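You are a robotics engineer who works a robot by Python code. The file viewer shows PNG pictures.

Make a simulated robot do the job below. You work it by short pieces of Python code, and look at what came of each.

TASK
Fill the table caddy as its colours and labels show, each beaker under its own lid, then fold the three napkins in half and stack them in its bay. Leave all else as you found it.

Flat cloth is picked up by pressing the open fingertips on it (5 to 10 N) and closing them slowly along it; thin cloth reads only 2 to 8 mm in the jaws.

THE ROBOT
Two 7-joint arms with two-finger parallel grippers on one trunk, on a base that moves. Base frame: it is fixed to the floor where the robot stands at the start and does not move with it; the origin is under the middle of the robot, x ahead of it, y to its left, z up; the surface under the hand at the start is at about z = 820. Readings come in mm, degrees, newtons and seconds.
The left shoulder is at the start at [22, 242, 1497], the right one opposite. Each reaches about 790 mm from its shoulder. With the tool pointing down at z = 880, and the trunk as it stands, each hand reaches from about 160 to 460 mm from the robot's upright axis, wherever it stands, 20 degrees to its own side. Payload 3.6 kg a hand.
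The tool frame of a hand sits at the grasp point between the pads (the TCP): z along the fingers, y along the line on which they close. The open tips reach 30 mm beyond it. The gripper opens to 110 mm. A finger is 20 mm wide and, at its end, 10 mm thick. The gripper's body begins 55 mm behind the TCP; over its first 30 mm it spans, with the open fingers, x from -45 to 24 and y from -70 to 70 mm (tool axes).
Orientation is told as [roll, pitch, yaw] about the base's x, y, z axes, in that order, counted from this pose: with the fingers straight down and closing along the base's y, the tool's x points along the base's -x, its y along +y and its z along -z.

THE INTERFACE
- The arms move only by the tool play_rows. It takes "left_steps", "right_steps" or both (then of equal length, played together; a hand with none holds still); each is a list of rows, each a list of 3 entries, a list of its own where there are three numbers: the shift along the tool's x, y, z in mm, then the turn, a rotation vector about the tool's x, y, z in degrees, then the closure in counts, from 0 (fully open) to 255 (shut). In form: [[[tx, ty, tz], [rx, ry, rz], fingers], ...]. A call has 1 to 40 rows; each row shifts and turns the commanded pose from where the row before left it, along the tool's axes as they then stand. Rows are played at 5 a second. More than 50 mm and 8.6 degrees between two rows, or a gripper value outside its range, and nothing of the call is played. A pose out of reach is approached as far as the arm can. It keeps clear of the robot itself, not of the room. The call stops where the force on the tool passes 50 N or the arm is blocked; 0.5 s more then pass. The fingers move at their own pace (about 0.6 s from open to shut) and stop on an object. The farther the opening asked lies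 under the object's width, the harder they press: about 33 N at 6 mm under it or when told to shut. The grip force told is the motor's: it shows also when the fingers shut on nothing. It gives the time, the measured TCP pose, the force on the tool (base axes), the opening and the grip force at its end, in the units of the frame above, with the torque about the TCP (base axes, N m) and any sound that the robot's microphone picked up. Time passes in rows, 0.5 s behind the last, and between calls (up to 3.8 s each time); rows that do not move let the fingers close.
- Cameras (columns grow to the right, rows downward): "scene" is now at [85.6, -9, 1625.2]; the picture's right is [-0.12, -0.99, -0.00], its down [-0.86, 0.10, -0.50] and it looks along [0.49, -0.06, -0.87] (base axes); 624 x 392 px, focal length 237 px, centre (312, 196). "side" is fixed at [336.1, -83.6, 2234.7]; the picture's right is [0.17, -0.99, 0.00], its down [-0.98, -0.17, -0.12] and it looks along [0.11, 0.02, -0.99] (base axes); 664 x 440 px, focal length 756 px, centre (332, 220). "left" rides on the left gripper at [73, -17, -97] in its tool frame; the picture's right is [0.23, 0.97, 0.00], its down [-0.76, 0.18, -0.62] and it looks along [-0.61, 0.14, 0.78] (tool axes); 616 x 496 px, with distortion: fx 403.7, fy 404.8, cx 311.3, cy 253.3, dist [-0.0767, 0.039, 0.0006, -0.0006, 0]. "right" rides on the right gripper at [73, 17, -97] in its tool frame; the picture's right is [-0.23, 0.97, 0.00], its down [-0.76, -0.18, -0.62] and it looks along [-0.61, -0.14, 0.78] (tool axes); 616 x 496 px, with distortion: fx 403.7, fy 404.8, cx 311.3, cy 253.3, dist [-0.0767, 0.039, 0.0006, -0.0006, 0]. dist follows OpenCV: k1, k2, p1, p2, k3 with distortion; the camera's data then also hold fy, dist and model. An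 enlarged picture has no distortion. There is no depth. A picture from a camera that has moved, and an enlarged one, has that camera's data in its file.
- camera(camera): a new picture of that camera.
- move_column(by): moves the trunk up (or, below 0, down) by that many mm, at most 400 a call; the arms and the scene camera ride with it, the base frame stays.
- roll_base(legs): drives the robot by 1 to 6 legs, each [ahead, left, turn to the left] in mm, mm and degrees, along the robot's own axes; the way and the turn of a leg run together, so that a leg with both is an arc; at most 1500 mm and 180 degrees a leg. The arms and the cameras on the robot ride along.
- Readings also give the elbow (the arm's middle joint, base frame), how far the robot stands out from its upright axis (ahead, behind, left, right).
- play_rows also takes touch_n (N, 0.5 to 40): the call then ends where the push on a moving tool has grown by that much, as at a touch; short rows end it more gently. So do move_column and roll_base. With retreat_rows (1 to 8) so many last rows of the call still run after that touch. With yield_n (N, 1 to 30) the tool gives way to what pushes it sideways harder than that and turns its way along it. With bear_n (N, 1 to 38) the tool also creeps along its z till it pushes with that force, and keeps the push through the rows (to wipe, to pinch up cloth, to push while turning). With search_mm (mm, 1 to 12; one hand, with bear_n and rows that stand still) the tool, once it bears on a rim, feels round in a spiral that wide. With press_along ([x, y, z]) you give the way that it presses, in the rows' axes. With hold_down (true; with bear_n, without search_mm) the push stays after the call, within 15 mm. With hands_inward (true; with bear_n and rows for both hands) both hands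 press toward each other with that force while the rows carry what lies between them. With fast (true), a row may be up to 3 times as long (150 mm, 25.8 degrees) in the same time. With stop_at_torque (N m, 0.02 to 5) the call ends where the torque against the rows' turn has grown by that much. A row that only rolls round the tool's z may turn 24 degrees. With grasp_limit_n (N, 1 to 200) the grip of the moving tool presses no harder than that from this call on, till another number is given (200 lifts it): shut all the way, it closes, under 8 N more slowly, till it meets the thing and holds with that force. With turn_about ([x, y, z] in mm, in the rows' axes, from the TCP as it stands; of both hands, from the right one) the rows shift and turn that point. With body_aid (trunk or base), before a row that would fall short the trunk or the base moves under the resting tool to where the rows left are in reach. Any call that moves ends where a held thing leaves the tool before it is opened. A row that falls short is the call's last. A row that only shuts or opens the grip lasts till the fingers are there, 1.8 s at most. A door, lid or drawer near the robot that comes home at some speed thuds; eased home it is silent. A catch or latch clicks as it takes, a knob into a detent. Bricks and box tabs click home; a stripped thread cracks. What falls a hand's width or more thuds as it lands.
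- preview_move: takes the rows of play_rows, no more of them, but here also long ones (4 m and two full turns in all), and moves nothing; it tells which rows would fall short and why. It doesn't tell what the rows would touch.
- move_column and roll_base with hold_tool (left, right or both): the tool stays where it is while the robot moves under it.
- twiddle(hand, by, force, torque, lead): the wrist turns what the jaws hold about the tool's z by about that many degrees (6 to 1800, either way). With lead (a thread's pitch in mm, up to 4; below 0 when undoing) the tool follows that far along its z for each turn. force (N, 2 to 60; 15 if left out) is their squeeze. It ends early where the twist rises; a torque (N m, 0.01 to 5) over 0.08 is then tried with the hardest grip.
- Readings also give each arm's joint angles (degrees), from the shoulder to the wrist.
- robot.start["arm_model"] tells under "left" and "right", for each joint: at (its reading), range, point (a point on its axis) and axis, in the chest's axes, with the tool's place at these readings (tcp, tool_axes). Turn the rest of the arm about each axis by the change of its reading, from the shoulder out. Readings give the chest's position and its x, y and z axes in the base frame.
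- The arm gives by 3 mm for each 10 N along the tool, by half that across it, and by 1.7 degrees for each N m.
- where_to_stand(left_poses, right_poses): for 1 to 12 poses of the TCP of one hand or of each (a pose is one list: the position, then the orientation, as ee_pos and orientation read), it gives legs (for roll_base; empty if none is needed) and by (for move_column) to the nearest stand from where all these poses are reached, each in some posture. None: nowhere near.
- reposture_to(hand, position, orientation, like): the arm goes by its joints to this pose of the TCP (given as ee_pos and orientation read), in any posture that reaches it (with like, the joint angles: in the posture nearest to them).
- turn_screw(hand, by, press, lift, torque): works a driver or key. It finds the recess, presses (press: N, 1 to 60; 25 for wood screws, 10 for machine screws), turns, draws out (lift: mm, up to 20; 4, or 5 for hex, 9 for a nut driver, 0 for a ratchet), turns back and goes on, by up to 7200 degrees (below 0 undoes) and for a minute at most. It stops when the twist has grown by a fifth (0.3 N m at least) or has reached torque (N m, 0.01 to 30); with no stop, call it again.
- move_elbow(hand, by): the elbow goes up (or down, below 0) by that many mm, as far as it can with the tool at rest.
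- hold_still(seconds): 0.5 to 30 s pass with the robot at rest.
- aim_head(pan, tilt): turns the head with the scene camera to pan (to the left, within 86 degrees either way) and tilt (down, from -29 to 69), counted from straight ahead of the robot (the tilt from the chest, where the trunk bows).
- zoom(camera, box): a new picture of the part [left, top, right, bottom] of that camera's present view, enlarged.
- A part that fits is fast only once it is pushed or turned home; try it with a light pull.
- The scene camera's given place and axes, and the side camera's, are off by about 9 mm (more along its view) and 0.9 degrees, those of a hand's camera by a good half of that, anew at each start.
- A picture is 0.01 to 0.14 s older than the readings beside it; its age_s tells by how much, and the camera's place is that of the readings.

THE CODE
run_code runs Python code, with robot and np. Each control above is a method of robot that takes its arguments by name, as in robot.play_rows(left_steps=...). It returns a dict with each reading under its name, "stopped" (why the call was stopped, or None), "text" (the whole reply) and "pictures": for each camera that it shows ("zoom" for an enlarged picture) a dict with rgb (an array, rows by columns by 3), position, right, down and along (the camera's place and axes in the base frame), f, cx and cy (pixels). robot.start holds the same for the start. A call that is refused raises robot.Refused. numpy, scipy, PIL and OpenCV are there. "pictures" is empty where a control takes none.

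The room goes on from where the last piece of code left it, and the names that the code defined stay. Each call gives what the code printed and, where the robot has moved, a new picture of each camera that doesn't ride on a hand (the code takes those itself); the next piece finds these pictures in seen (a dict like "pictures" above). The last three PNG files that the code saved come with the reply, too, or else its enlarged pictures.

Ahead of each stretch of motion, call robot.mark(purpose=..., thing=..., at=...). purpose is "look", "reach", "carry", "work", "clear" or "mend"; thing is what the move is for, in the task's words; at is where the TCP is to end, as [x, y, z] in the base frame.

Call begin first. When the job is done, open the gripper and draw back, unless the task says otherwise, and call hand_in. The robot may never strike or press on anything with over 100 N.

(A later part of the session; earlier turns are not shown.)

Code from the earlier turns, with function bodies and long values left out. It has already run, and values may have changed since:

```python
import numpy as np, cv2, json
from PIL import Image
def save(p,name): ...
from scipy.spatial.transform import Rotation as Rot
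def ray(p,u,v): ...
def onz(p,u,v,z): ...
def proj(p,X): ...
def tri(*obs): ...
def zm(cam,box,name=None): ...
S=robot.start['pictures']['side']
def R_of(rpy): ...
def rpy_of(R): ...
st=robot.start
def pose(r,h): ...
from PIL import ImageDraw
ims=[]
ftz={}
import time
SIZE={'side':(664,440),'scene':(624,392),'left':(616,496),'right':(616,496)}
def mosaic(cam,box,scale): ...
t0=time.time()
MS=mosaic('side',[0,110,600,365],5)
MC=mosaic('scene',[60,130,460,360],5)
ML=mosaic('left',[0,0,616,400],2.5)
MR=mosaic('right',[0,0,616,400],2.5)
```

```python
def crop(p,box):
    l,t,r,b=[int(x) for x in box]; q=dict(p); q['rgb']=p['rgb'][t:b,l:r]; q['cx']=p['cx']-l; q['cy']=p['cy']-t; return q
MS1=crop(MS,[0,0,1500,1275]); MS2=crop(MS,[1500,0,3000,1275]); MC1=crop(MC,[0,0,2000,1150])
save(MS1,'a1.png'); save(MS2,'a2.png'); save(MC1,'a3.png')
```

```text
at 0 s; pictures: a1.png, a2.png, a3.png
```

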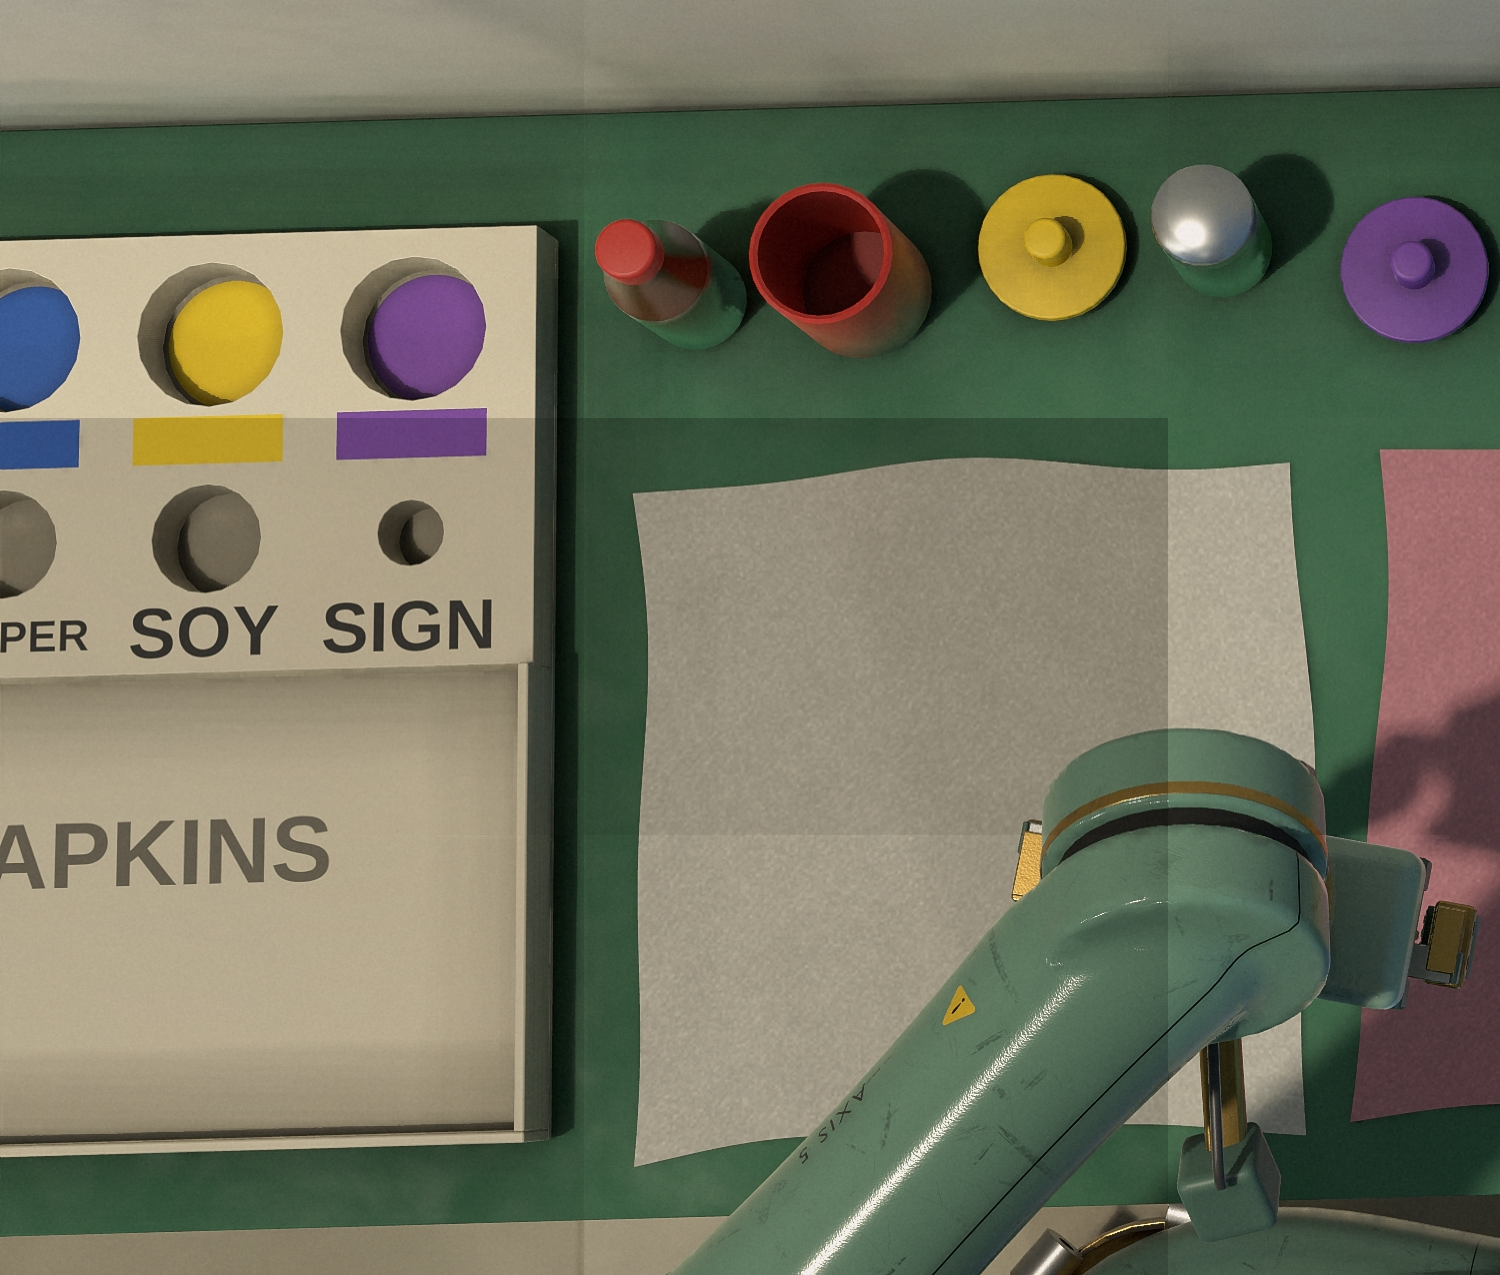

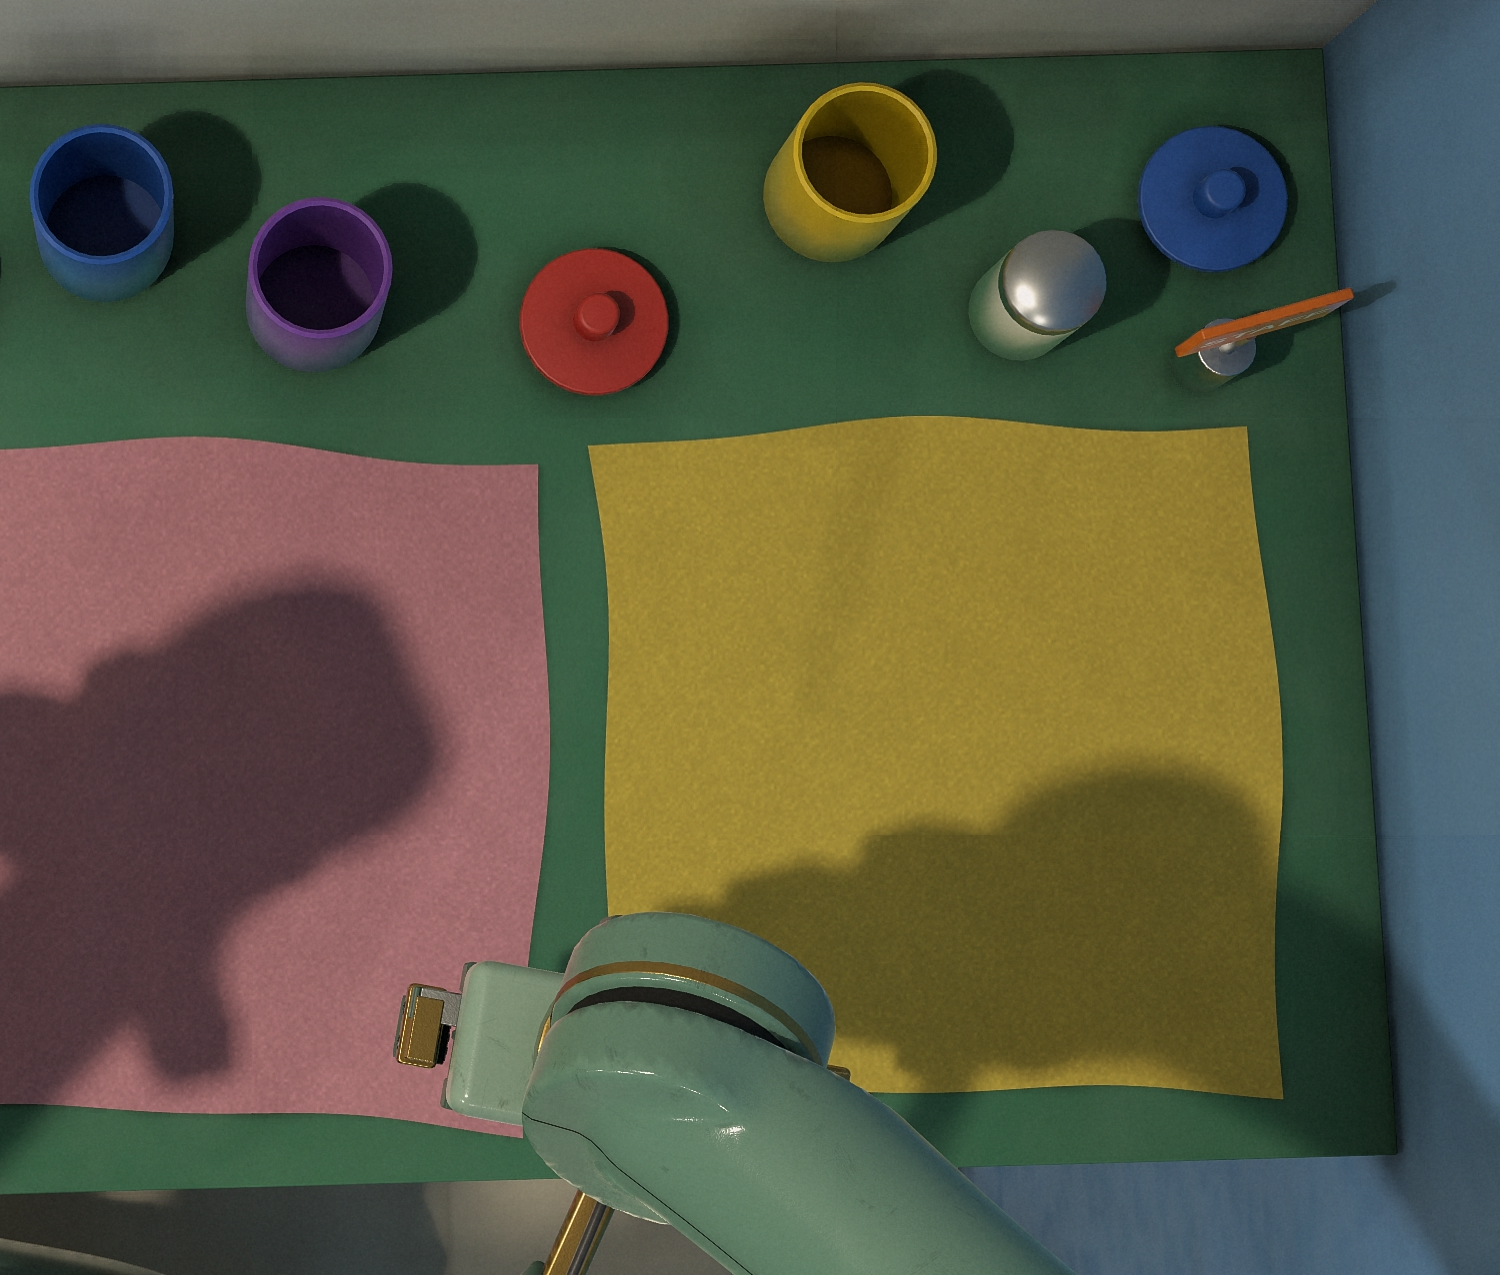

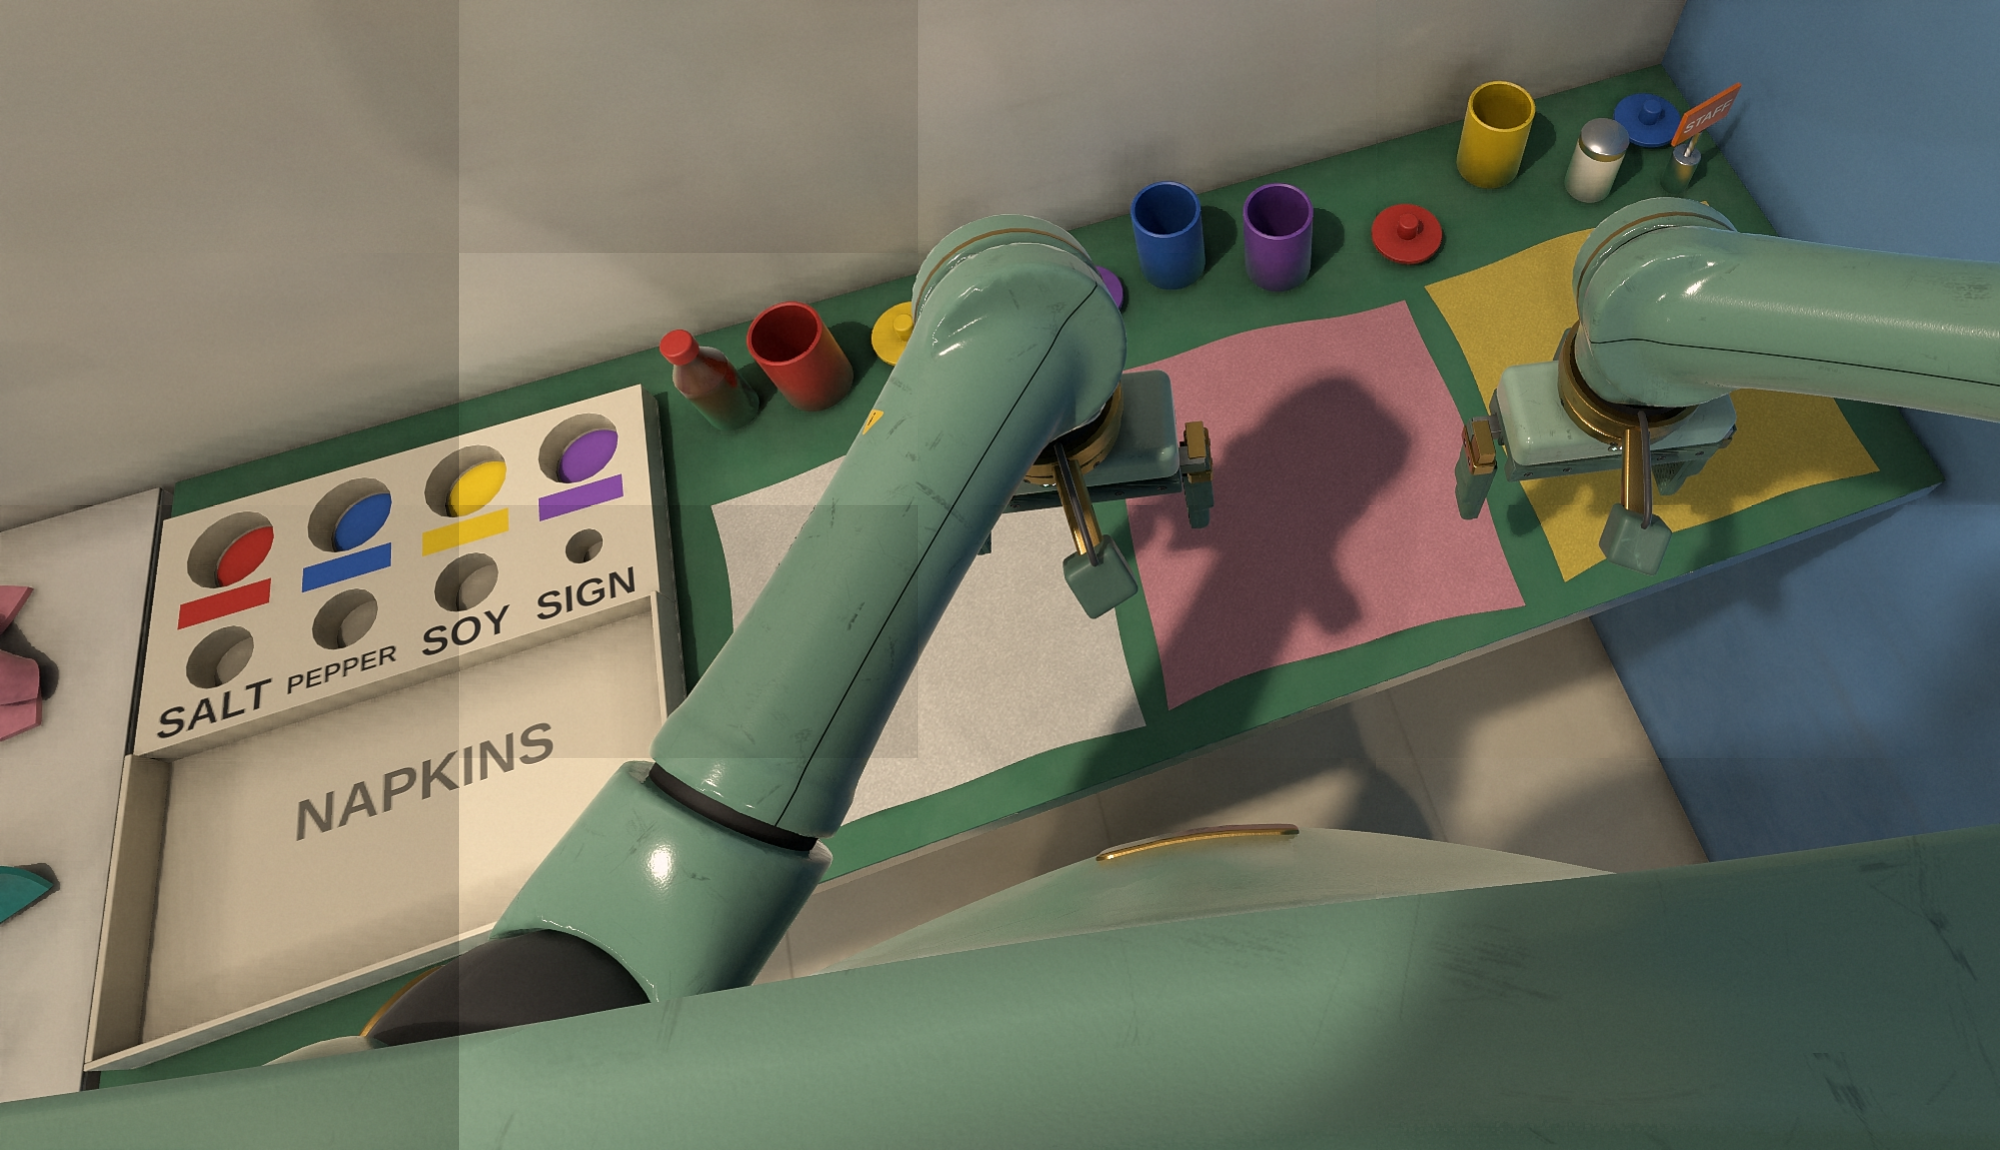

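```python
from scipy.optimize import least_squares
# picture records: camera name, told pose and (for hand cameras) the told tool pose; 'grp' = one robot posture
def tag(p,cam,rd,grp):
    q=dict(p); q['cam']=cam; q['grp']=grp
    if cam in('left','right'): q['P'],q['R']=pose(rd,cam)
    return q
CAL={c:np.zeros(6) for c in('side','scene','left','right')}
def fix(p,cal=None,g=None):
    """picture with the corrected camera pose"""
    c=(CAL if cal is None else cal)[p['cam']]
    A=np.stack([p['right'],p['down'],p['along']],1).astype(float)
    u,s,vt=np.linalg.svd(A); A=u@vt
    o=np.array(p['position'],float)+A@c[:3]; A=A@Rot.from_rotvec(np.radians(c[3:])).as_matrix()
    if g is not None:
        c0=p.get('P',o); G=Rot.from_rotvec(np.radians(g[3:])).as_matrix()
        o=c0+G@(o-c0)+g[:3]; A=G@A
    q=dict(p); q['position']=o; q['right'],q['down'],q['along']=A.T
    return q
OBS=[]; TOOLOBS=[]; PLANE={}
def add(p,d,s=1.2):
    for n,uv in d.items(): OBS.append((p,n,np.array(uv,float),s))
MS=tag(MS,'side',st,None); MC=tag(MC,'scene',st,'c0'); ML=tag(ML,'left',st,'l0'); MR=tag(MR,'right',st,'r0')
add(MS,dict(W1=(633,493),W2=(1290,463),W3=(1306,1135),P1=(1380,450),P2=(2038,464),P4=(1351,1121),Y1=(2089,446),Y3=(2783,1099),
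 TBR=(2823,49),TFR=(2898,1154),CBR=(536,225),puTL=(337,412),puTR=(487,408),puBR=(486,455),puBL=(336,460),yeTL=(134,419),yeTR=(283,414),yeBR=(282,460),yeBL=(133,465),
 blTR=(80,420),blBR=(79,467),kY=(1045,238),kR=(2097,314),kB=(2722,190),rR=(821,254),rB=(1602,195),rP=(1821,268),rY=(2364,152),soy=(625,248)))
add(MC,dict(W1=(711,506),W3=(1146,726),P4=(1169,709),P2=(1406,301),P3=(1525,605),Y1=(1424,287),Y4=(1564,582),Y3=(1879,470),TBR=(1662,64),TFR=(1944,481),CBR=(640,384),
 puTL=(539,498),puTR=(622,476),puBR=(623,496),puBL=(539,521),yeTL=(423,532),yeTR=(508,509),yeBR=(508,531),yeBL=(422,556),blTR=(391,543),blBR=(391,567),
 kY=(903,321),kR=(1408,220),kB=(1653,106),rR=(786,334),rB=(1166,209),rP=(1278,211),rY=(1502,106),soy=(677,344)))
add(ML,dict(P1=(708,673),W2=(798,665),W1=(1461,668)),1.5)
add(MR,dict(P3=(796,45),Y4=(676,141),P2=(1036,798),Y1=(991,823)),1.5)
for (h,i),lst in {('left',0):[([10,-55,30],(438,151)),([-10,-55,30],(441,372))],('left',1):[([10,55,30],(220,136)),([-10,55,30],(123,313))],
   ('right',0):[([10,-55,30],(379,115)),([-10,-55,30],(477,300))],('right',1):[([10,55,30],(141,139)),([-10,55,30],(129,365))]}.items():
    for X,uv in lst: TOOLOBS.append((tag(ftz[h,i],h,st,None),np.array(X,float),np.array(uv,float),4.))
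for n in 'W1 W2 W3 P1 P2 P3 P4 Y1 Y3 Y4'.split(): PLANE[n]=('tab',1.0,0.7)
for n in 'TBR TFR'.split(): PLANE[n]=('tab',0.,0.7)
for n in 'CBR puTL puTR puBR puBL yeTL yeTR yeBR yeBL blTR blBR'.split(): PLANE[n]=('top',0.,0.5)
for n in 'kY kR kB'.split(): PLANE[n]=('knob',0.,0.5)
for n in 'rR rB rP rY'.split(): PLANE[n]=('rim',0.,0.5)
ZP={'tab':(820,6.),'top':(845,50),'knob':(850,50),'rim':(895,50)}
PT={}; GR={}; ZV={}
def bundle(verbose=True):
    names=sorted({o[1] for o in OBS}); grps=sorted({o[0]['grp'] for o in OBS if o[0]['grp']}); cams=list(CAL); zs=list(ZP)
    for n in names:
        if n not in PT:
            ob=[(fix(o[0]),*o[2]) for o in OBS if o[1]==n]
            PT[n]=tri(*ob)[0] if len(ob)>1 and n not in PLANE else onz(*ob[0],ZV.get(PLANE[n][0],ZP[PLANE[n][0]][0]))
    x0=np.concatenate([CAL[c] for c in cams]+[GR.get(g,np.zeros(6)) for g in grps]+[PT[n] for n in names]+[[ZV.get(z,ZP[z][0]) for z in zs]])
    pics={}
    for o in OBS: pics.setdefault(id(o[0]),[o[0],[]])[1].append(o)
    def unpack(x):
        i=0; cal={c:x[6*k:6*k+6] for k,c in enumerate(cams)}; i=24
        gr={g:x[i+6*k:i+6*k+6] for k,g in enumerate(grps)}; i+=6*len(grps)
        pt={n:x[i+3*k:i+3*k+3] for k,n in enumerate(names)}; i+=3*len(names)
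        return cal,gr,pt,dict(zip(zs,x[i:]))
    def res(x,det=False):
        cal,gr,pt,zv=unpack(x); r=[]; D=[]
        for p,os in pics.values():
            q=fix(p,cal,gr.get(p['grp'])); uv=np.atleast_2d(proj(q,[pt[o[1]] for o in os]))
            for o,w in zip(os,uv):
                e=(w-o[2])/o[3]; r.append(e); D.append((p['cam'],p['grp'],o[1],e))
        for p,X,uv,s in TOOLOBS:
            e=(proj(fix(p,cal),p['P']+p['R']@X)-uv)/s; r.append(e); D.append((p['cam'],'tool',str(X),e))
        for c in cams:
            k=1 if c in('side','scene') else 0.55
            r.append(cal[c]/(k*np.array([5.5,5.5,8,.55,.55,.55])))
        for g in grps: r.append(gr[g]/(np.array([1.5,1.5,1.5,.15,.15,.15]) if g[0]=='c' else np.array([2.2,2.2,2.2,.3,.3,.3])))
        for n in names:
            if n in PLANE: z,off,s=PLANE[n]; r.append([(pt[n][2]-zv[z]-off)/s])
        for z in zs: r.append([(zv[z]-ZP[z][0])/ZP[z][1]])
        return D if det else np.concatenate(r)
    s=least_squares(res,x0,loss='soft_l1',f_scale=2.,max_nfev=25)
    cal,gr,pt,zv=unpack(s.x); CAL.update(cal); GR.update(gr); PT.update(pt); ZV.update(zv)
    if verbose:
        with np.printoptions(precision=2):
            print('cost',s.cost); print(CAL); print(GR); print(ZV)
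            for d in res(s.x,True):
                if np.abs(d[3]).max()>1.5: print(d)
bundle()
for n in PT: print(n,PT[n])
```

```text
cost 30.54401398242955
{'side': array([-0.32,  1.12,  1.89,  0.11, -0.14, -0.12]), 'scene': array([ 4.24, -1.54, 16.61, -0.07,  0.1 ,  0.61]), 'left': array([-1.77,  0.55,  3.51,  0.06, -0.26,  0.05]), 'right': array([-0.63,  0.09,  9.36, -0.34, -0.04, -0.47])}
{'c0': array([ 0.36, -0.37, -0.4 ,  0.01,  0.  , -0.04]), 'l0': array([-1.43, -9.29, -0.2 , -0.11,  0.13, -0.26]), 'r0': array([-1.24, -3.88,  2.38, -0.11, -0.14, -0.3 ])}
{'tab': np.float64(818.577169607084), 'top': np.float64(846.9504766363409), 'knob': np.float64(848.4737501127154), 'rim': np.float64(893.1107293362417)}
('right', 'tool', '[-10. -55.  30.]', array([1.36, 1.55]))
('right', 'tool', '[10. 55. 30.]', array([-0.55, -1.77]))
CBR [545.  382.2 846.9]
P1 [519.1  59.4 819.7]
P2 [ 556.2 -186.8  819.4]
P3 [ 307.9 -221.1  819.6]
P4 [270.7  24.7 819.7]
TBR [ 766.  -457.1  818.6]
TFR [ 356.6 -540.8  818.5]
W1 [454.6 334.1 819.4]
W2 [508.3  91.8 819.5]
W3 [262.6  40.2 819.6]
Y1 [ 566.3 -204.2  819.5]
Y3 [ 369.4 -496.   819.8]
Y4 [ 320.3 -251.3  819.6]
blBR [426.7 530.4 846.9]
blTR [444.  534.  846.9]
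kB [ 697.1 -419.4  848.5]
kR [ 611.1 -197.   848.5]
kY [572.4 193.6 848.4]
puBL [445.8 437.1 847. ]
puBR [457.1 382.7 847. ]
puTL [463.4 440.4 847. ]
puTR [474.1 386.  846.8]
rB [614.7 -10.5 893.1]
rP [601.8 -92.8 893.1]
rR [545.1 263.  893. ]
rY [ 677.3 -279.2  893.2]
soy [532.  326.2 915.6]
yeBL [431.  510.9 847. ]
yeBR [442.1 456.9 846.9]
yeTL [448.  514.2 847. ]
yeTR [459.  460.2 846.9]
at 0 s; pictures: none, as the robot has not moved
```

```python
FG=np.zeros(3)
def bundle(verbose=True,nfev=60):
    global FG
    names=sorted({o[1] for o in OBS}); grps=sorted({o[0]['grp'] for o in OBS if o[0]['grp']}); cams=list(CAL); zs=list(ZP)
    for n in names:
        if n not in PT:
            ob=[(fix(o[0]),*o[2]) for o in OBS if o[1]==n]
            PT[n]=tri(*ob)[0] if len(ob)>1 and n not in PLANE else onz(*ob[0],ZV.get(PLANE[n][0],ZP[PLANE[n][0]][0]))
    x0=np.concatenate([CAL[c] for c in cams]+[GR.get(g,np.zeros(6)) for g in grps]+[PT[n] for n in names]+[[ZV.get(z,ZP[z][0]) for z in zs],FG])
    pics={}
    for o in OBS: pics.setdefault(id(o[0]),[o[0],[]])[1].append(o)
    def unpack(x):
        cal={c:x[6*k:6*k+6] for k,c in enumerate(cams)}; i=24
        gr={g:x[i+6*k:i+6*k+6] for k,g in enumerate(grps)}; i+=6*len(grps)
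        pt={n:x[i+3*k:i+3*k+3] for k,n in enumerate(names)}; i+=3*len(names)
        return cal,gr,pt,dict(zip(zs,x[i:])),x[-3:]
    def res(dx,det=False):
        cal,gr,pt,zv,fg=unpack(x0+dx); r=[]; D=[]
        for p,os in pics.values():
            q=fix(p,cal,gr.get(p['grp'])); uv=np.atleast_2d(proj(q,[pt[o[1]] for o in os]))
            for o,w in zip(os,uv):
                e=(w-o[2])/o[3]; r.append(e); D.append((p['cam'],p['grp'],o[1],e))
        for p,X,uv,s in TOOLOBS:
            e=(proj(fix(p,cal),p['P']+p['R']@(X+np.sign(X)*fg))-uv)/s; r.append(e); D.append((p['cam'],'tool',str(X),e))
        for c in cams:
            k=1 if c in('side','scene') else 0.55
            r.append(cal[c]/(k*np.array([5.5,5.5,9,.55,.55,.55])))
        for g in grps: r.append(gr[g]/(np.array([1.5,1.5,1.5,.15,.15,.15]) if g[0]=='c' else np.array([2.2,2.2,2.2,.3,.3,.3])))
        for n in names:
            if n in PLANE: z,off,s=PLANE[n]; r.append([(pt[n][2]-zv[z]-off)/s])
        for z in zs: r.append([(zv[z]-ZP[z][0])/ZP[z][1]])
        r.append(fg/np.array([.5,.8,.8]))
        return D if det else np.concatenate(r)
    dx=np.zeros(len(x0))
    for it in range(8):
        r0=res(dx); J=np.stack([(res(dx+1e-3*e)-r0)/1e-3 for e in np.eye(len(dx))],1)
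        w=1/np.sqrt(np.maximum(1,np.abs(r0)/3))
        d=np.linalg.lstsq(J*w[:,None],-r0*w,rcond=None)[0]; dx+=d
        if np.abs(d).max()<0.02: break
    cal,gr,pt,zv,FG=unpack(x0+dx); CAL.update(cal); GR.update(gr); PT.update(pt); ZV.update(zv)
    if verbose:
        with np.printoptions(precision=2):
            print('cost',0.5*np.sum(res(dx)**2),it); print(CAL); print(GR); print({k:round(float(v),1) for k,v in ZV.items()},FG)
            for d in res(dx,True):
                if np.abs(d[3]).max()>1.5: print(d)
bundle()
for n in PT: print(n,PT[n])
```

```text
cost 16.371093472958574 2
{'side': array([ 0.21,  0.4 , -8.39,  0.22, -0.49, -0.4 ]), 'scene': array([ 1.36, -1.71, 10.98, -0.05, -0.24,  0.41]), 'left': array([-2.17,  1.07,  1.4 ,  0.1 , -0.13,  0.03]), 'right': array([-1.03,  0.81,  7.3 , -0.23,  0.12, -0.49])}
{'c0': array([ 0.25, -0.13, -0.2 ,  0.03, -0.  , -0.02]), 'l0': array([-1.07, -1.01, -0.86, -0.07,  0.12, -0.06]), 'r0': array([ 0.65,  1.34,  1.26,  0.09, -0.14, -0.1 ])}
{'tab': 816.7, 'top': 845.8, 'knob': 846.7, 'rim': 891.9} [-0.22  0.88 -0.15]
CBR [545.5 395.6 845.8]
P1 [521.   69.1 817.9]
P2 [ 559.6 -179.   817.6]
P3 [ 309.1 -215.1  817.7]
P4 [270.4  32.7 817.9]
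TBR [ 772.2 -449.9  816.8]
TFR [ 360.2 -536.3  816.6]
W1 [454.5 346.6 817.7]
W2 [510.  101.8 817.7]
W3 [262.2  48.4 817.7]
Y1 [ 569.9 -196.4  817.6]
Y3 [ 372.9 -491.2  817.9]
Y4 [ 321.8 -245.5  817.7]
blBR [425.2 545.  845.8]
blTR [442.6 548.7 845.8]
kB [ 702.7 -412.6  846.7]
kR [ 615.  -189.1  846.7]
kY [574.2 205.1 846.7]
puBL [445.  450.5 845.9]
puBR [456.6 395.5 845.9]
puTL [462.7 454.  845.9]
puTR [473.8 398.9 845.7]
rB [617.8  -1.2 891.9]
rP [605.1 -84.3 891.9]
rR [546.3 274.9 891.8]
rY [ 682.1 -271.7  891.9]
soy [532.5 338.4 915.3]
yeBL [429.6 525.2 845.9]
yeBR [441.2 470.5 845.8]
yeTL [446.8 528.6 845.9]
yeTR [458.2 474.  845.8]
at 0 s; pictures: none, as the robot has not moved
```

```python
from scipy.ndimage import map_coordinates, gaussian_filter
TH=11.8
RT=Rot.from_euler('z',TH,degrees=True).as_matrix()
def T(X): return np.array(X,float)@RT      # base -> table axes (u to the wall, v to the left)
def B(U): return np.array(U,float)@RT.T
def F(p): return fix(p,None,GR.get(p.get('grp')))
def circ(c,r,n=72,a0=0,a1=360,ax=None):
    a=np.radians(np.linspace(a0,a1,n,endpoint=False))
    e=np.stack([np.cos(a),np.sin(a),0*a],1)@(RT.T if ax is None else ax.T)
    return np.array(c,float)+r*e,e
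def fitcirc(q,c,r,w=2.5,a0=0,a1=360,fixr=False,its=3,n=90,sm=1.0):
    """level circle at the height of c; edges sought along the radii"""
    img=gaussian_filter(q['rgb'].astype(float),(sm,sm,0)); c=np.array(c,float)
    for it in range(its):
        X,e=circ(c,r,n,a0,a1); ts=np.arange(-w,w+.01,.1); pts=[];wt=[]
        for x,d in zip(X,e):
            uv=proj(q,x+ts[:,None]*d)
            if uv.min()<1 or uv[:,0].max()>img.shape[1]-2 or uv[:,1].max()>img.shape[0]-2: continue
            prof=np.stack([map_coordinates(img[...,k],[uv[:,1]-.5,uv[:,0]-.5],order=1) for k in range(3)],1)
            g=np.linalg.norm(np.gradient(prof,axis=0),axis=1); i=g.argmax()
            pts.append(x+ts[i]*d); wt.append(g[i])
        pts=np.array(pts); wt=np.minimum(np.array(wt)/np.median(wt),1)
        s=least_squares(lambda z:(np.linalg.norm(pts[:,:2]-z[:2],axis=1)-(r if fixr else z[2]))*wt,[c[0],c[1],r],loss='cauchy',f_scale=.3)
        c[:2]=s.x[:2]
        if not fixr: r=s.x[2]
        w=max(1.,w*.6)
    return c,r,float(np.median(np.abs(s.fun)))
def draw(q,items,name=None,box=None,sc=1):
    im=Image.fromarray(q['rgb']).convert('RGB')
    if sc!=1: im=im.resize((int(im.width*sc),int(im.height*sc)),Image.BICUBIC)
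    d=ImageDraw.Draw(im)
    for it in items:
        uv=np.atleast_2d(proj(q,it))*sc
        for u,v in uv: d.ellipse([u-1,v-1,u+1,v+1],fill=(0,255,255))
    if box: im=im.crop([b*sc for b in box])
    if name: im.save(name)
    return im
q=F(MS); ZT=ZV['tab']; items=[]; OBJ={}
for n,uv,z,r in [('bR',(821,254),ZV['rim'],25),('bB',(1602,195),ZV['rim'],25),('bP',(1821,268),ZV['rim'],25),('bY',(2364,152),ZV['rim'],25),
  ('lY',(1052,247),ZT+13,27.5),('lP',(1414,269),ZT+13,27.5),('lR',(2094,321),ZT+13,27.5),('lB',(2714,198),ZT+13,27.5),
  ('kY',(1045,238),ZV['knob'],7.5),('kP',(1412,262),ZV['knob'],7.5),('kR',(2097,314),ZV['knob'],7.5),('kB',(2722,190),ZV['knob'],7.5),
  ('pep',(1203,214),ZT+70,18),('salt',(2554,281),ZT+70,18),('soycap',(625,248),915,11),('sign',(2727,347),ZT+45,10),
  ('hP',(413,329),ZV['top'],26.5),('hY',(210,334),ZV['top'],26.5),('hB',(8,339),ZV['top'],26.5),('hSign',(411,532),ZV['top'],12),('hSoy',(206,538),ZV['top'],20),('hPep',(2,543),ZV['top'],20)]:
    c,r,e=fitcirc(q,onz(q,*uv,z),r,w=1.5); OBJ[n]=(c,r); print(n,T(c),round(2*r,1),round(e,2)); items.append(circ(c,r,40)[0])
im=draw(q,items); im.crop((0,0,1500,700)).save('a1.png'); im.crop((1500,0,3000,500)).save('a2.png')
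q=F(MC); items=[]
for n,uv,z,r in [('hR',(231,549),ZV['top'],26.5),('hB',(349,515),ZV['top'],26.5),('hY',(465,482),ZV['top'],26.5),('hP',(578,448),ZV['top'],26.5),('hSalt',(220,657),ZV['top'],20),('hPep',(345,619),ZV['top'],20),('hSoy',(466,582),ZV['top'],20),('hSign',(584,546),ZV['top'],12)]:
    c,r,e=fitcirc(q,onz(q,*uv,z),r,w=1.5); OBJ[n+'_c']=(c,r); print(n,T(c),round(2*r,1),round(e,2)); items.append(circ(c,r,30)[0])
draw(q,items,'a3.png',(0,300,900,800))
for n in 'TBR TFR CBR W1 W2 W3 P1 P2 P3 P4 Y1 Y3 Y4 soy'.split(): print(n,T(PT[n]))
```

```text
bR [591.3 157.6 891.9] 52.3 0.01
bB [ 604.3 -129.1  891.9] 49.2 0.22
bP [ 575.9 -206.8  891.9] 50.8 0.22
bY [ 612.5 -406.7  891.9] 50.6 0.24
lY [604.2  83.8 829.7] 55.9 0.09
lP [591.3 -54.3 829.7] 55.7 0.1
lR [ 563.5 -311.7  829.7] 56.0 0.09
lB [ 604.1 -548.9  829.7] 55.7 0.08
kY [603.6  83.4 846.7] 14.8 0.1
kP [590.9 -54.6 846.7] 14.5 0.17
kR [ 563.3 -311.9  846.7] 14.7 0.1
kB [ 603.7 -548.8  846.7] 14.9 0.09
pep [602.6  18.8 886.7] 37.4 0.11
salt [ 563.6 -473.6  886.7] 37.0 0.16
soycap [590.3 222.6 915. ] 21.4 0.12
sign [ 541.3 -541.2  861.7] 21.7 0.08
hP [576.6 321.6 845.8] 54.5 0.09
hY [576.6 398.  845.8] 54.5 0.08
hB [576.7 474.4 845.8] 54.4 0.05
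hSign [499.2 321.6 845.8] 24.6 0.08
hSoy [499.2 398.1 845.8] 40.6 0.09
hPep [499.2 474.5 845.8] 40.4 0.09
hR [576.4 550.6 845.8] 54.2 0.13
hB [576.5 474.3 845.8] 54.3 0.12
hY [576.6 397.9 845.8] 54.3 0.13
hP [576.6 321.5 845.8] 54.2 0.12
hSalt [499.2 550.8 845.8] 40.4 0.13
hPep [499.3 474.4 845.8] 40.3 0.11
hSoy [499.4 398.  845.8] 40.4 0.1
hSign [499.5 321.7 845.8] 24.3 0.1
TBR [ 663.9 -598.3  816.8]
TFR [ 242.9 -598.6  816.6]
CBR [614.9 275.7 845.8]
W1 [515.8 246.4 817.7]
W2 [520.   -4.6 817.7]
W3 [266.5  -6.3 817.7]
P1 [524.1 -38.9 817.9]
P2 [ 511.1 -289.7  817.6]
P3 [ 258.6 -273.8  817.7]
P4 [271.4 -23.3 817.9]
Y1 [ 517.7 -308.8  817.6]
Y3 [ 264.6 -557.1  817.9]
Y4 [ 264.8 -306.1  817.7]
soy [590.5 222.3 915.3]
at 0 s; pictures: a1.png, a2.png, a3.png
```

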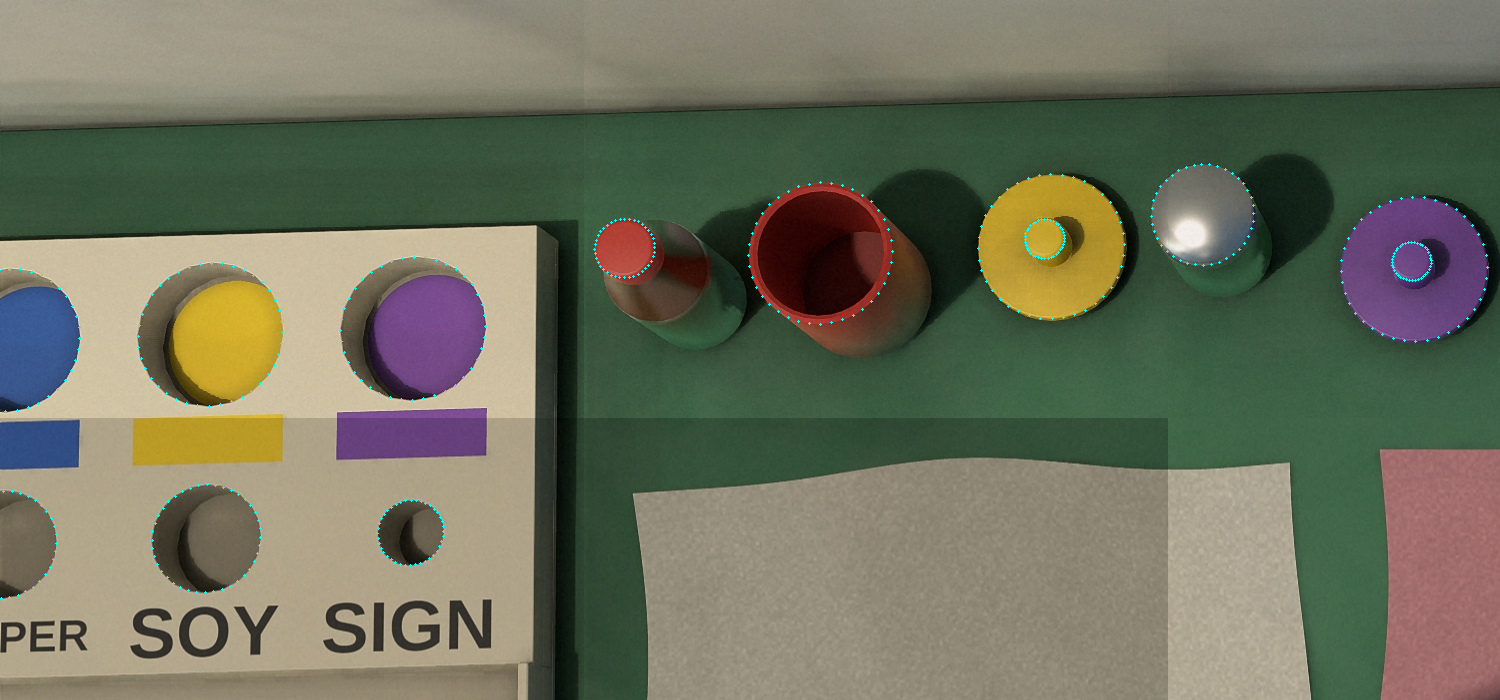

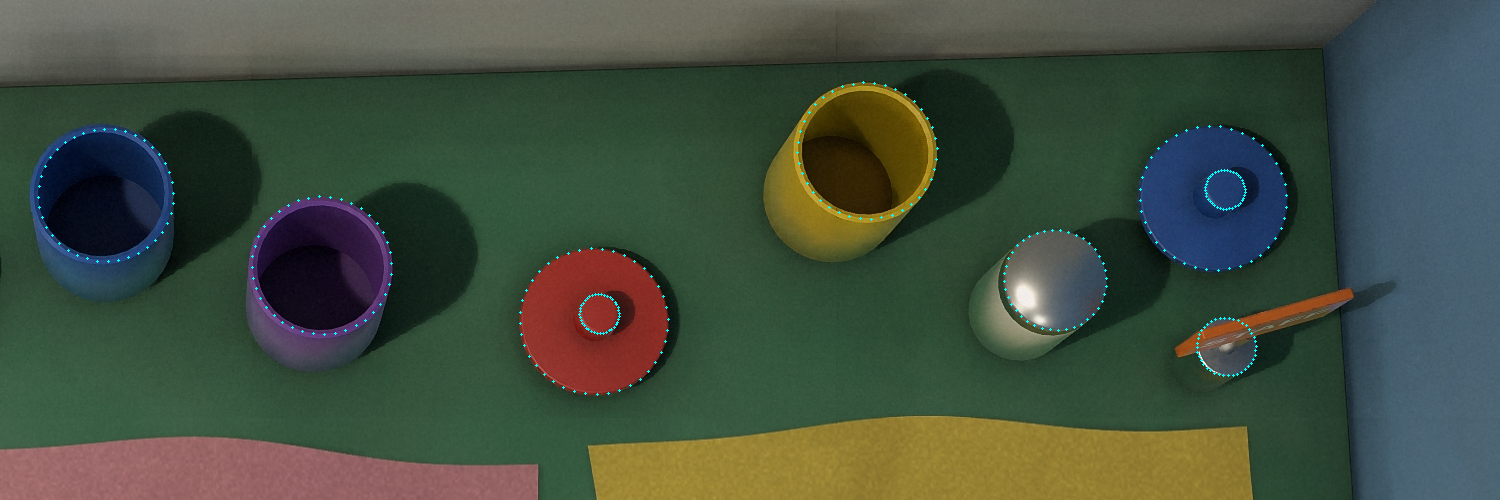

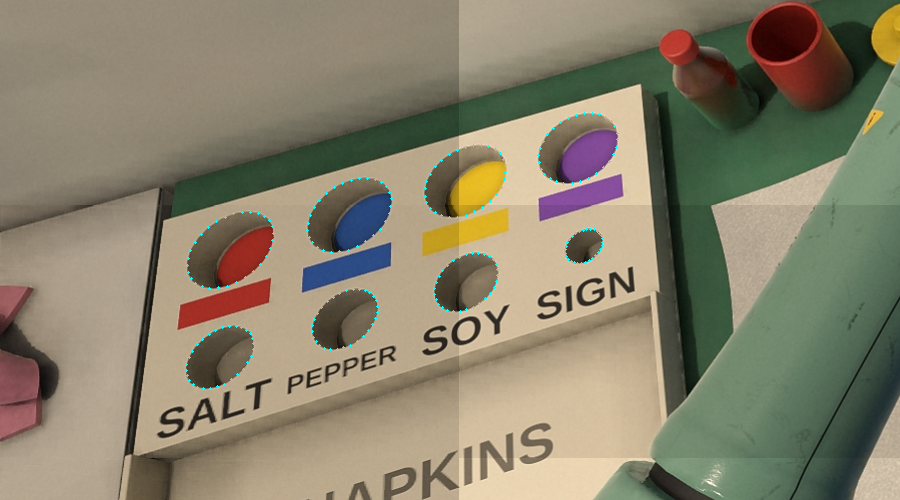

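```python
def ori(tilt=20,yaw=0):
    """tool frame: fingers lean forward by tilt, heading yaw, in table axes"""
    return Rot.from_euler('z',TH+yaw,degrees=True).as_matrix()@Rot.from_euler('y',-tilt,degrees=True).as_matrix()@np.diag([-1.,1,-1])
def PS(U,tilt=20,yaw=0): return [float(x) for x in B(U)]+[float(x) for x in rpy_of(ori(tilt,yaw))]
print(ori(20,0),PS([600,-129,890]))
for L,R_ in [([PS([604,-129,890])],[PS([612,-407,890])]),([PS([604,84,860])],[PS([604,-549,860],30,-35)]),([PS([576,474,890])],[PS([576,398,890])])]:
    r=robot.where_to_stand(left_poses=L,right_poses=R_); print(r['text'])
r=robot.preview_move(left_steps=[[[-250,-50,120],[0,0,0],0]]); print(r['text'])
AM=st['arm_model']
def fk(h,qd):
    m=AM[h]; Rm=np.eye(3); t=np.zeros(3); pts=[]
    for i in range(7):
        a=np.array(m['axis'][i]); a=a/np.linalg.norm(a); p=np.array(m['point'][i])
        pts.append(Rm@p+t)
        Ri=Rot.from_rotvec(a*np.radians(qd[i]-m['at'][i])).as_matrix()
        t=Rm@(p-Ri@p)+t; Rm=Rm@Ri
    return Rm@np.array(m['tcp'])+t, Rm@np.array(m['tool_axes']).T, np.array(pts)
print(fk('left',AM['left']['at']))
# look under the table from where the head is
p=zm('scene',[0,230,260,392],'a1.png')
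p=zm('side',[0,300,220,440],'a2.png')
```

```text
[[-0.9 -0.2  0.3]
 [-0.2  1.   0.1]
 [-0.3  0.  -0.9]] [613.700423944602, -3.5762620451831726, 890.0, -1.5902773407317584e-15, -20.000000000000004, 11.8]
legs: []
by: -500.0
legs: []
by: -500.0
legs: [[75.0, 375.0, 0.0]]
by: -300.0
left hand would fall short: row 1 (row 1: the arm is stretched; short by 147.0 mm and 0.0 degrees; the last pose is in reach with the trunk moved by -400.0 mm; with body_aid the robot looks for a place from which the rows are in reach)
(array([ 344.3,   57.6, -482.5]), array([[-1., -0.,  0.],
       [-0.,  1.,  0.],
       [-0.,  0., -1.]]), array([[  19.6,  173.9,    0.2],
       [  19.6,  241.9,    0.2],
       [  36.2,  237.5,  -91.8],
       [  99.2,  211.6, -301.3],
       [ 180.2,  161.6, -318.1],
       [ 343.5,   56.6, -292.5],
       [ 343.8,   56.9, -347.5]]))
at 0 s; pictures: scene, side, a1.png, a2.png
```

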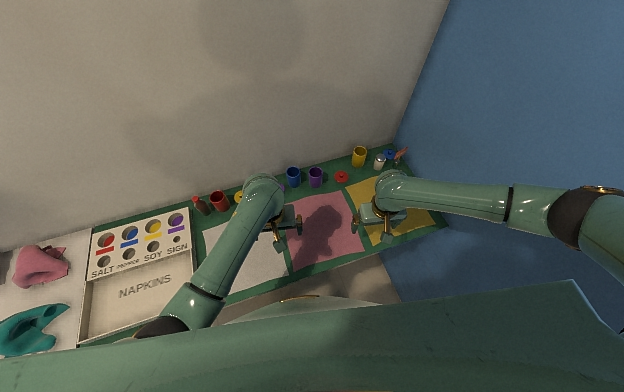

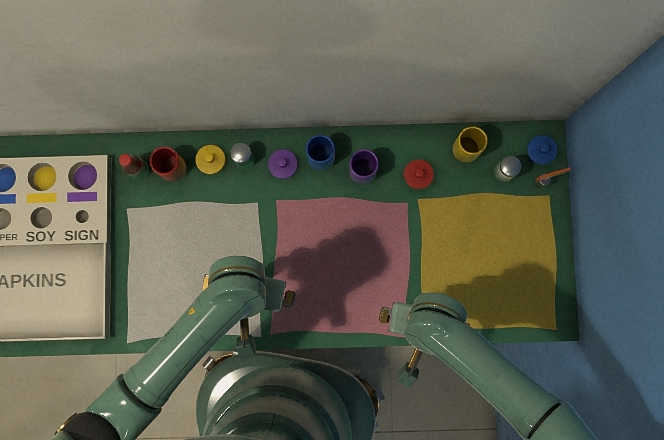

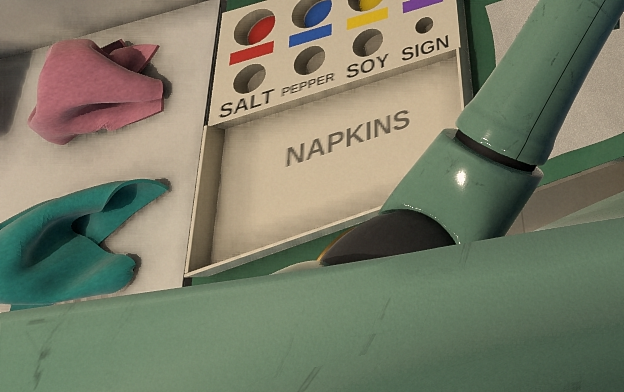

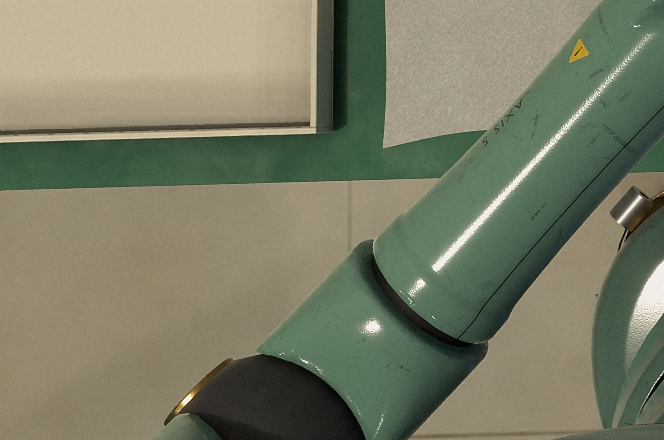

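```python
for x in (460,500,540,570,600,620,640,680,720):
    r=robot.where_to_stand(left_poses=[[x,242,890,0,0,0]]); print(x,r['text'].replace('\n',' '), 'dist at by', np.hypot(x-22,1497+r['by']-1080) if r.get('by') is not None else None)
q=F(MC)
for uv in [(160,489),(84,1075),(0,532)]: print(T(onz(q,*uv,ZT)))
for uv in [(163,519),(133,754),(86,1068),(654,592)]: print('caddy',T(onz(q,*uv,ZV['top'])))
q=F(MS)
for uv in [(529,662),(517,664),(514,1131),(524,1141),(0,1145),(0,1157),(0,677)]: print('bay',T(onz(q,*uv,ZV['top'])))
pS=fix(tag(S,'side',st,None))
for z in (100,200,300,400): print(z,[onz(pS,*uv,z)[:2] for uv in [(208,363),(355,392),(380,412),(270,371),(197,410)]])
p=zm('scene',[0,150,160,392],'a1.png')
```

```text
460 legs: [] by: -200.0 dist at by 488.8077331630505
500 legs: [] by: -300.0 dist at by 492.1107598904946
540 legs: [] by: -300.0 dist at by 531.0489619611359
570 legs: [] by: -400.0 dist at by 548.2636227217706
600 legs: [[75.0, 0.0, 0.0]] by: -300.0 dist at by 589.7228162450559
620 legs: [] by: -500.0 dist at by 603.732556683835
640 legs: [] by: -600.0 dist at by 644.5254067916951
680 legs: [[150.0, 0.0, 0.0]] by: -300.0 dist at by 668.3210306432081
720 legs: [[75.0, 0.0, 0.0], [0.0, 0.0, -15.0]] by: -400.0 dist at by 698.206989366334
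[661.7 625.2 816.7]
[280.  625.9 816.7]
[663.4 730.3 816.7]
caddy [615.7 596.9 845.8]
caddy [451.4 597.3 845.8]
caddy [276.3 601.4 845.8]
caddy [450.9 279.3 845.8]
bay [449.5 277.  845.8]
bay [448.8 281.5 845.8]
bay [277.  281.2 845.8]
bay [273.3 277.5 845.8]
bay [277.2 470.  845.8]
bay [272.8 469.9 845.8]
bay [449.6 474.2 845.8]
100 [array([128.7, 248. ]), array([ 123.4, -170.2]), array([  82.2, -247.8]), array([137.8,  73.1]), array([ -2.8, 252.8])]
200 [array([138.3, 232.5]), array([ 133.2, -166.2]), array([  94. , -240.1]), array([147. ,  65.8]), array([ 13. , 237.1])]
300 [array([147.9, 217. ]), array([ 143.1, -162.2]), array([ 105.7, -232.5]), array([156.2,  58.5]), array([ 28.7, 221.4])]
400 [array([157.5, 201.5]), array([ 153. , -158.2]), array([ 117.5, -224.9]), array([165.4,  51.1]), array([ 44.5, 205.7])]
at 0 s; pictures: scene, side, a1.png
```

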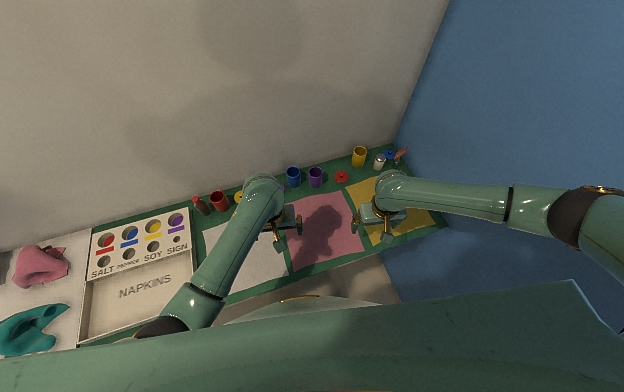

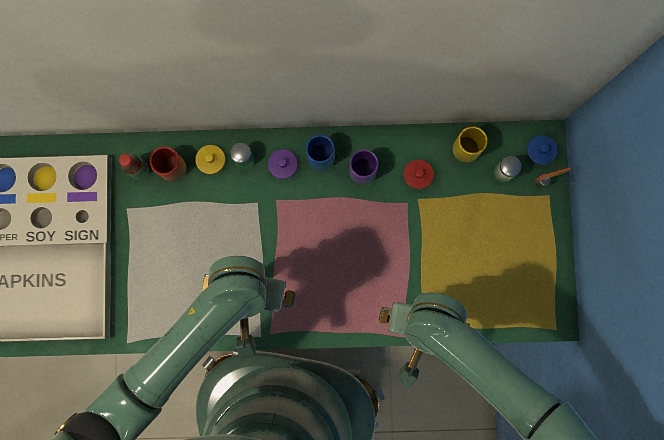

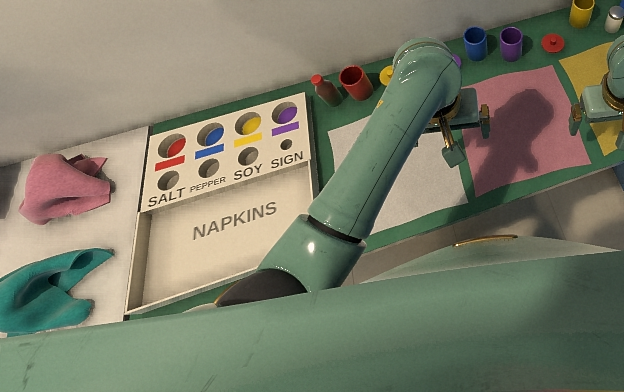

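```python
RD=st
def show(r,hands=('left','right')):
    global RD
    RD=r
    b=r['robot x, y, heading']; print('t',r['time'],'stopped:',r['stopped'],'| base',T([b[0],b[1],0])[:2],round(b[2]-TH,2),'| chest',T(r['chest position']),r['chest axes'][2],'| out',r['stands out'])
    for h in hands:
        P,R=pose(r,h); print(' ',h,'tcp',T(P),'rpy',np.array(r[h+'_orientation'])-[0,0,TH],'F',T(r[h+'_force']),'gap',r[h+'_finger_gap'],'grip',r[h+'_grip_force'],'elbow',T(r[h+'_elbow']),'q',np.round(r[h+'_joint angles']).astype(int))
    known=('left_','right_','time','trunk travel','robot x','stands out','chest','head pan')
    for l in r['text'].split('\n'):
        if l.strip() and not l.startswith(known): print('   >',l)
    return r
robot.mark(purpose='reach',thing='red and yellow beakers',at=[float(x) for x in B([390,52,1012])])
r=show(robot.roll_base(legs=[[50,5,TH]]))
r=show(robot.move_column(by=-280,hold_tool='both'))
print(r['text'])
```

```text
t 1.3 stopped: None | base [48.5 -0.6] -0.3 | chest [  48.9   -0.8 1497.1] [0.0048, 0.0004, 1.0] | out [400.0, 320.0, 300.0, 500.0]
  left tcp [ 391.2   56.4 1012.6] rpy [0.3 0.1 0.1] F [ 0.2 -0.1 -0.2] gap 110.0 grip 0.2 elbow [ 148.3  211.1 1195. ] q [  10   -3  -32   87   44 -120   74]
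  right tcp [ 386.6 -226.2  971.6] rpy [-0.2  0.3  0.2] F [-0.4  0.2  0.3] gap 110.0 grip 0.0 elbow [ 231.2 -424.3 1299.9] q [ 39  41 -83  91  71 -77  78]
t 2.3 stopped: None | base [48.5 -0.6] -0.4 | chest [  51.2   -0.2 1480.5] [0.0077, 0.0015, 1.0] | out [400.0, 320.0, 300.0, 500.0]
  left tcp [ 392.2   56.3 1012.2] rpy [0.3 0.1 0.1] F [-0.  -0.1  0. ] gap 110.0 grip 0.1 elbow [ 145.8  204.6 1177.9] q [  10   -4  -31   91   46 -126   76]
  right tcp [ 387.5 -226.   971.3] rpy [-0.2  0.3  0.1] F [0.1 0.3 0.2] gap 110.0 grip 0.1 elbow [ 231.7 -431.5 1290.9] q [ 40  42 -82  94  72 -80  80]
   > left hand out of reach, approached as far as the arm can: row 1
time: 2.3
left_ee_pos: [372.4, 135.3, 1012.2]
left_orientation: [0.3, 0.1, 11.9]
left_force: [0.0, -0.1, 0.0]
left_torque: [0.02, 0.0, 0.0]
left_finger_gap: 110.0
left_grip_force: 0.1
left_joint angles: [9.6, -4.0, -30.8, 90.7, 45.5, -125.8, 75.7]
left_elbow: [100.9, 230.1, 1177.9]
left hand out of reach, approached as far as the arm can: row 1
right_ee_pos: [425.5, -142.0, 971.3]
right_orientation: [-0.2, 0.3, 11.9]
right_force: [0.0, 0.3, 0.2]
right_torque: [-0.04, 0.0, -0.01]
right_finger_gap: 110.0
right_grip_force: 0.1
right_joint angles: [40.0, 42.5, -82.4, 94.4, 72.3, -79.9, 80.2]
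right_elbow: [315.0, -375.0, 1290.9]
trunk travel left (down, up): [-593.0, 170.0]
robot x, y, heading: [47.6, 9.3, 11.4]
stands out: [400.0, 320.0, 300.0, 500.0]
chest position: [50.2, 10.3, 1480.5]
chest axes: [[0.9795, 0.2015, -0.0079], [-0.2015, 0.9795, 0.0001], [0.0077, 0.0015, 1.0]]
head pan, tilt: [-6.9, 60.1]
at 2 s; pictures: scene, side
```

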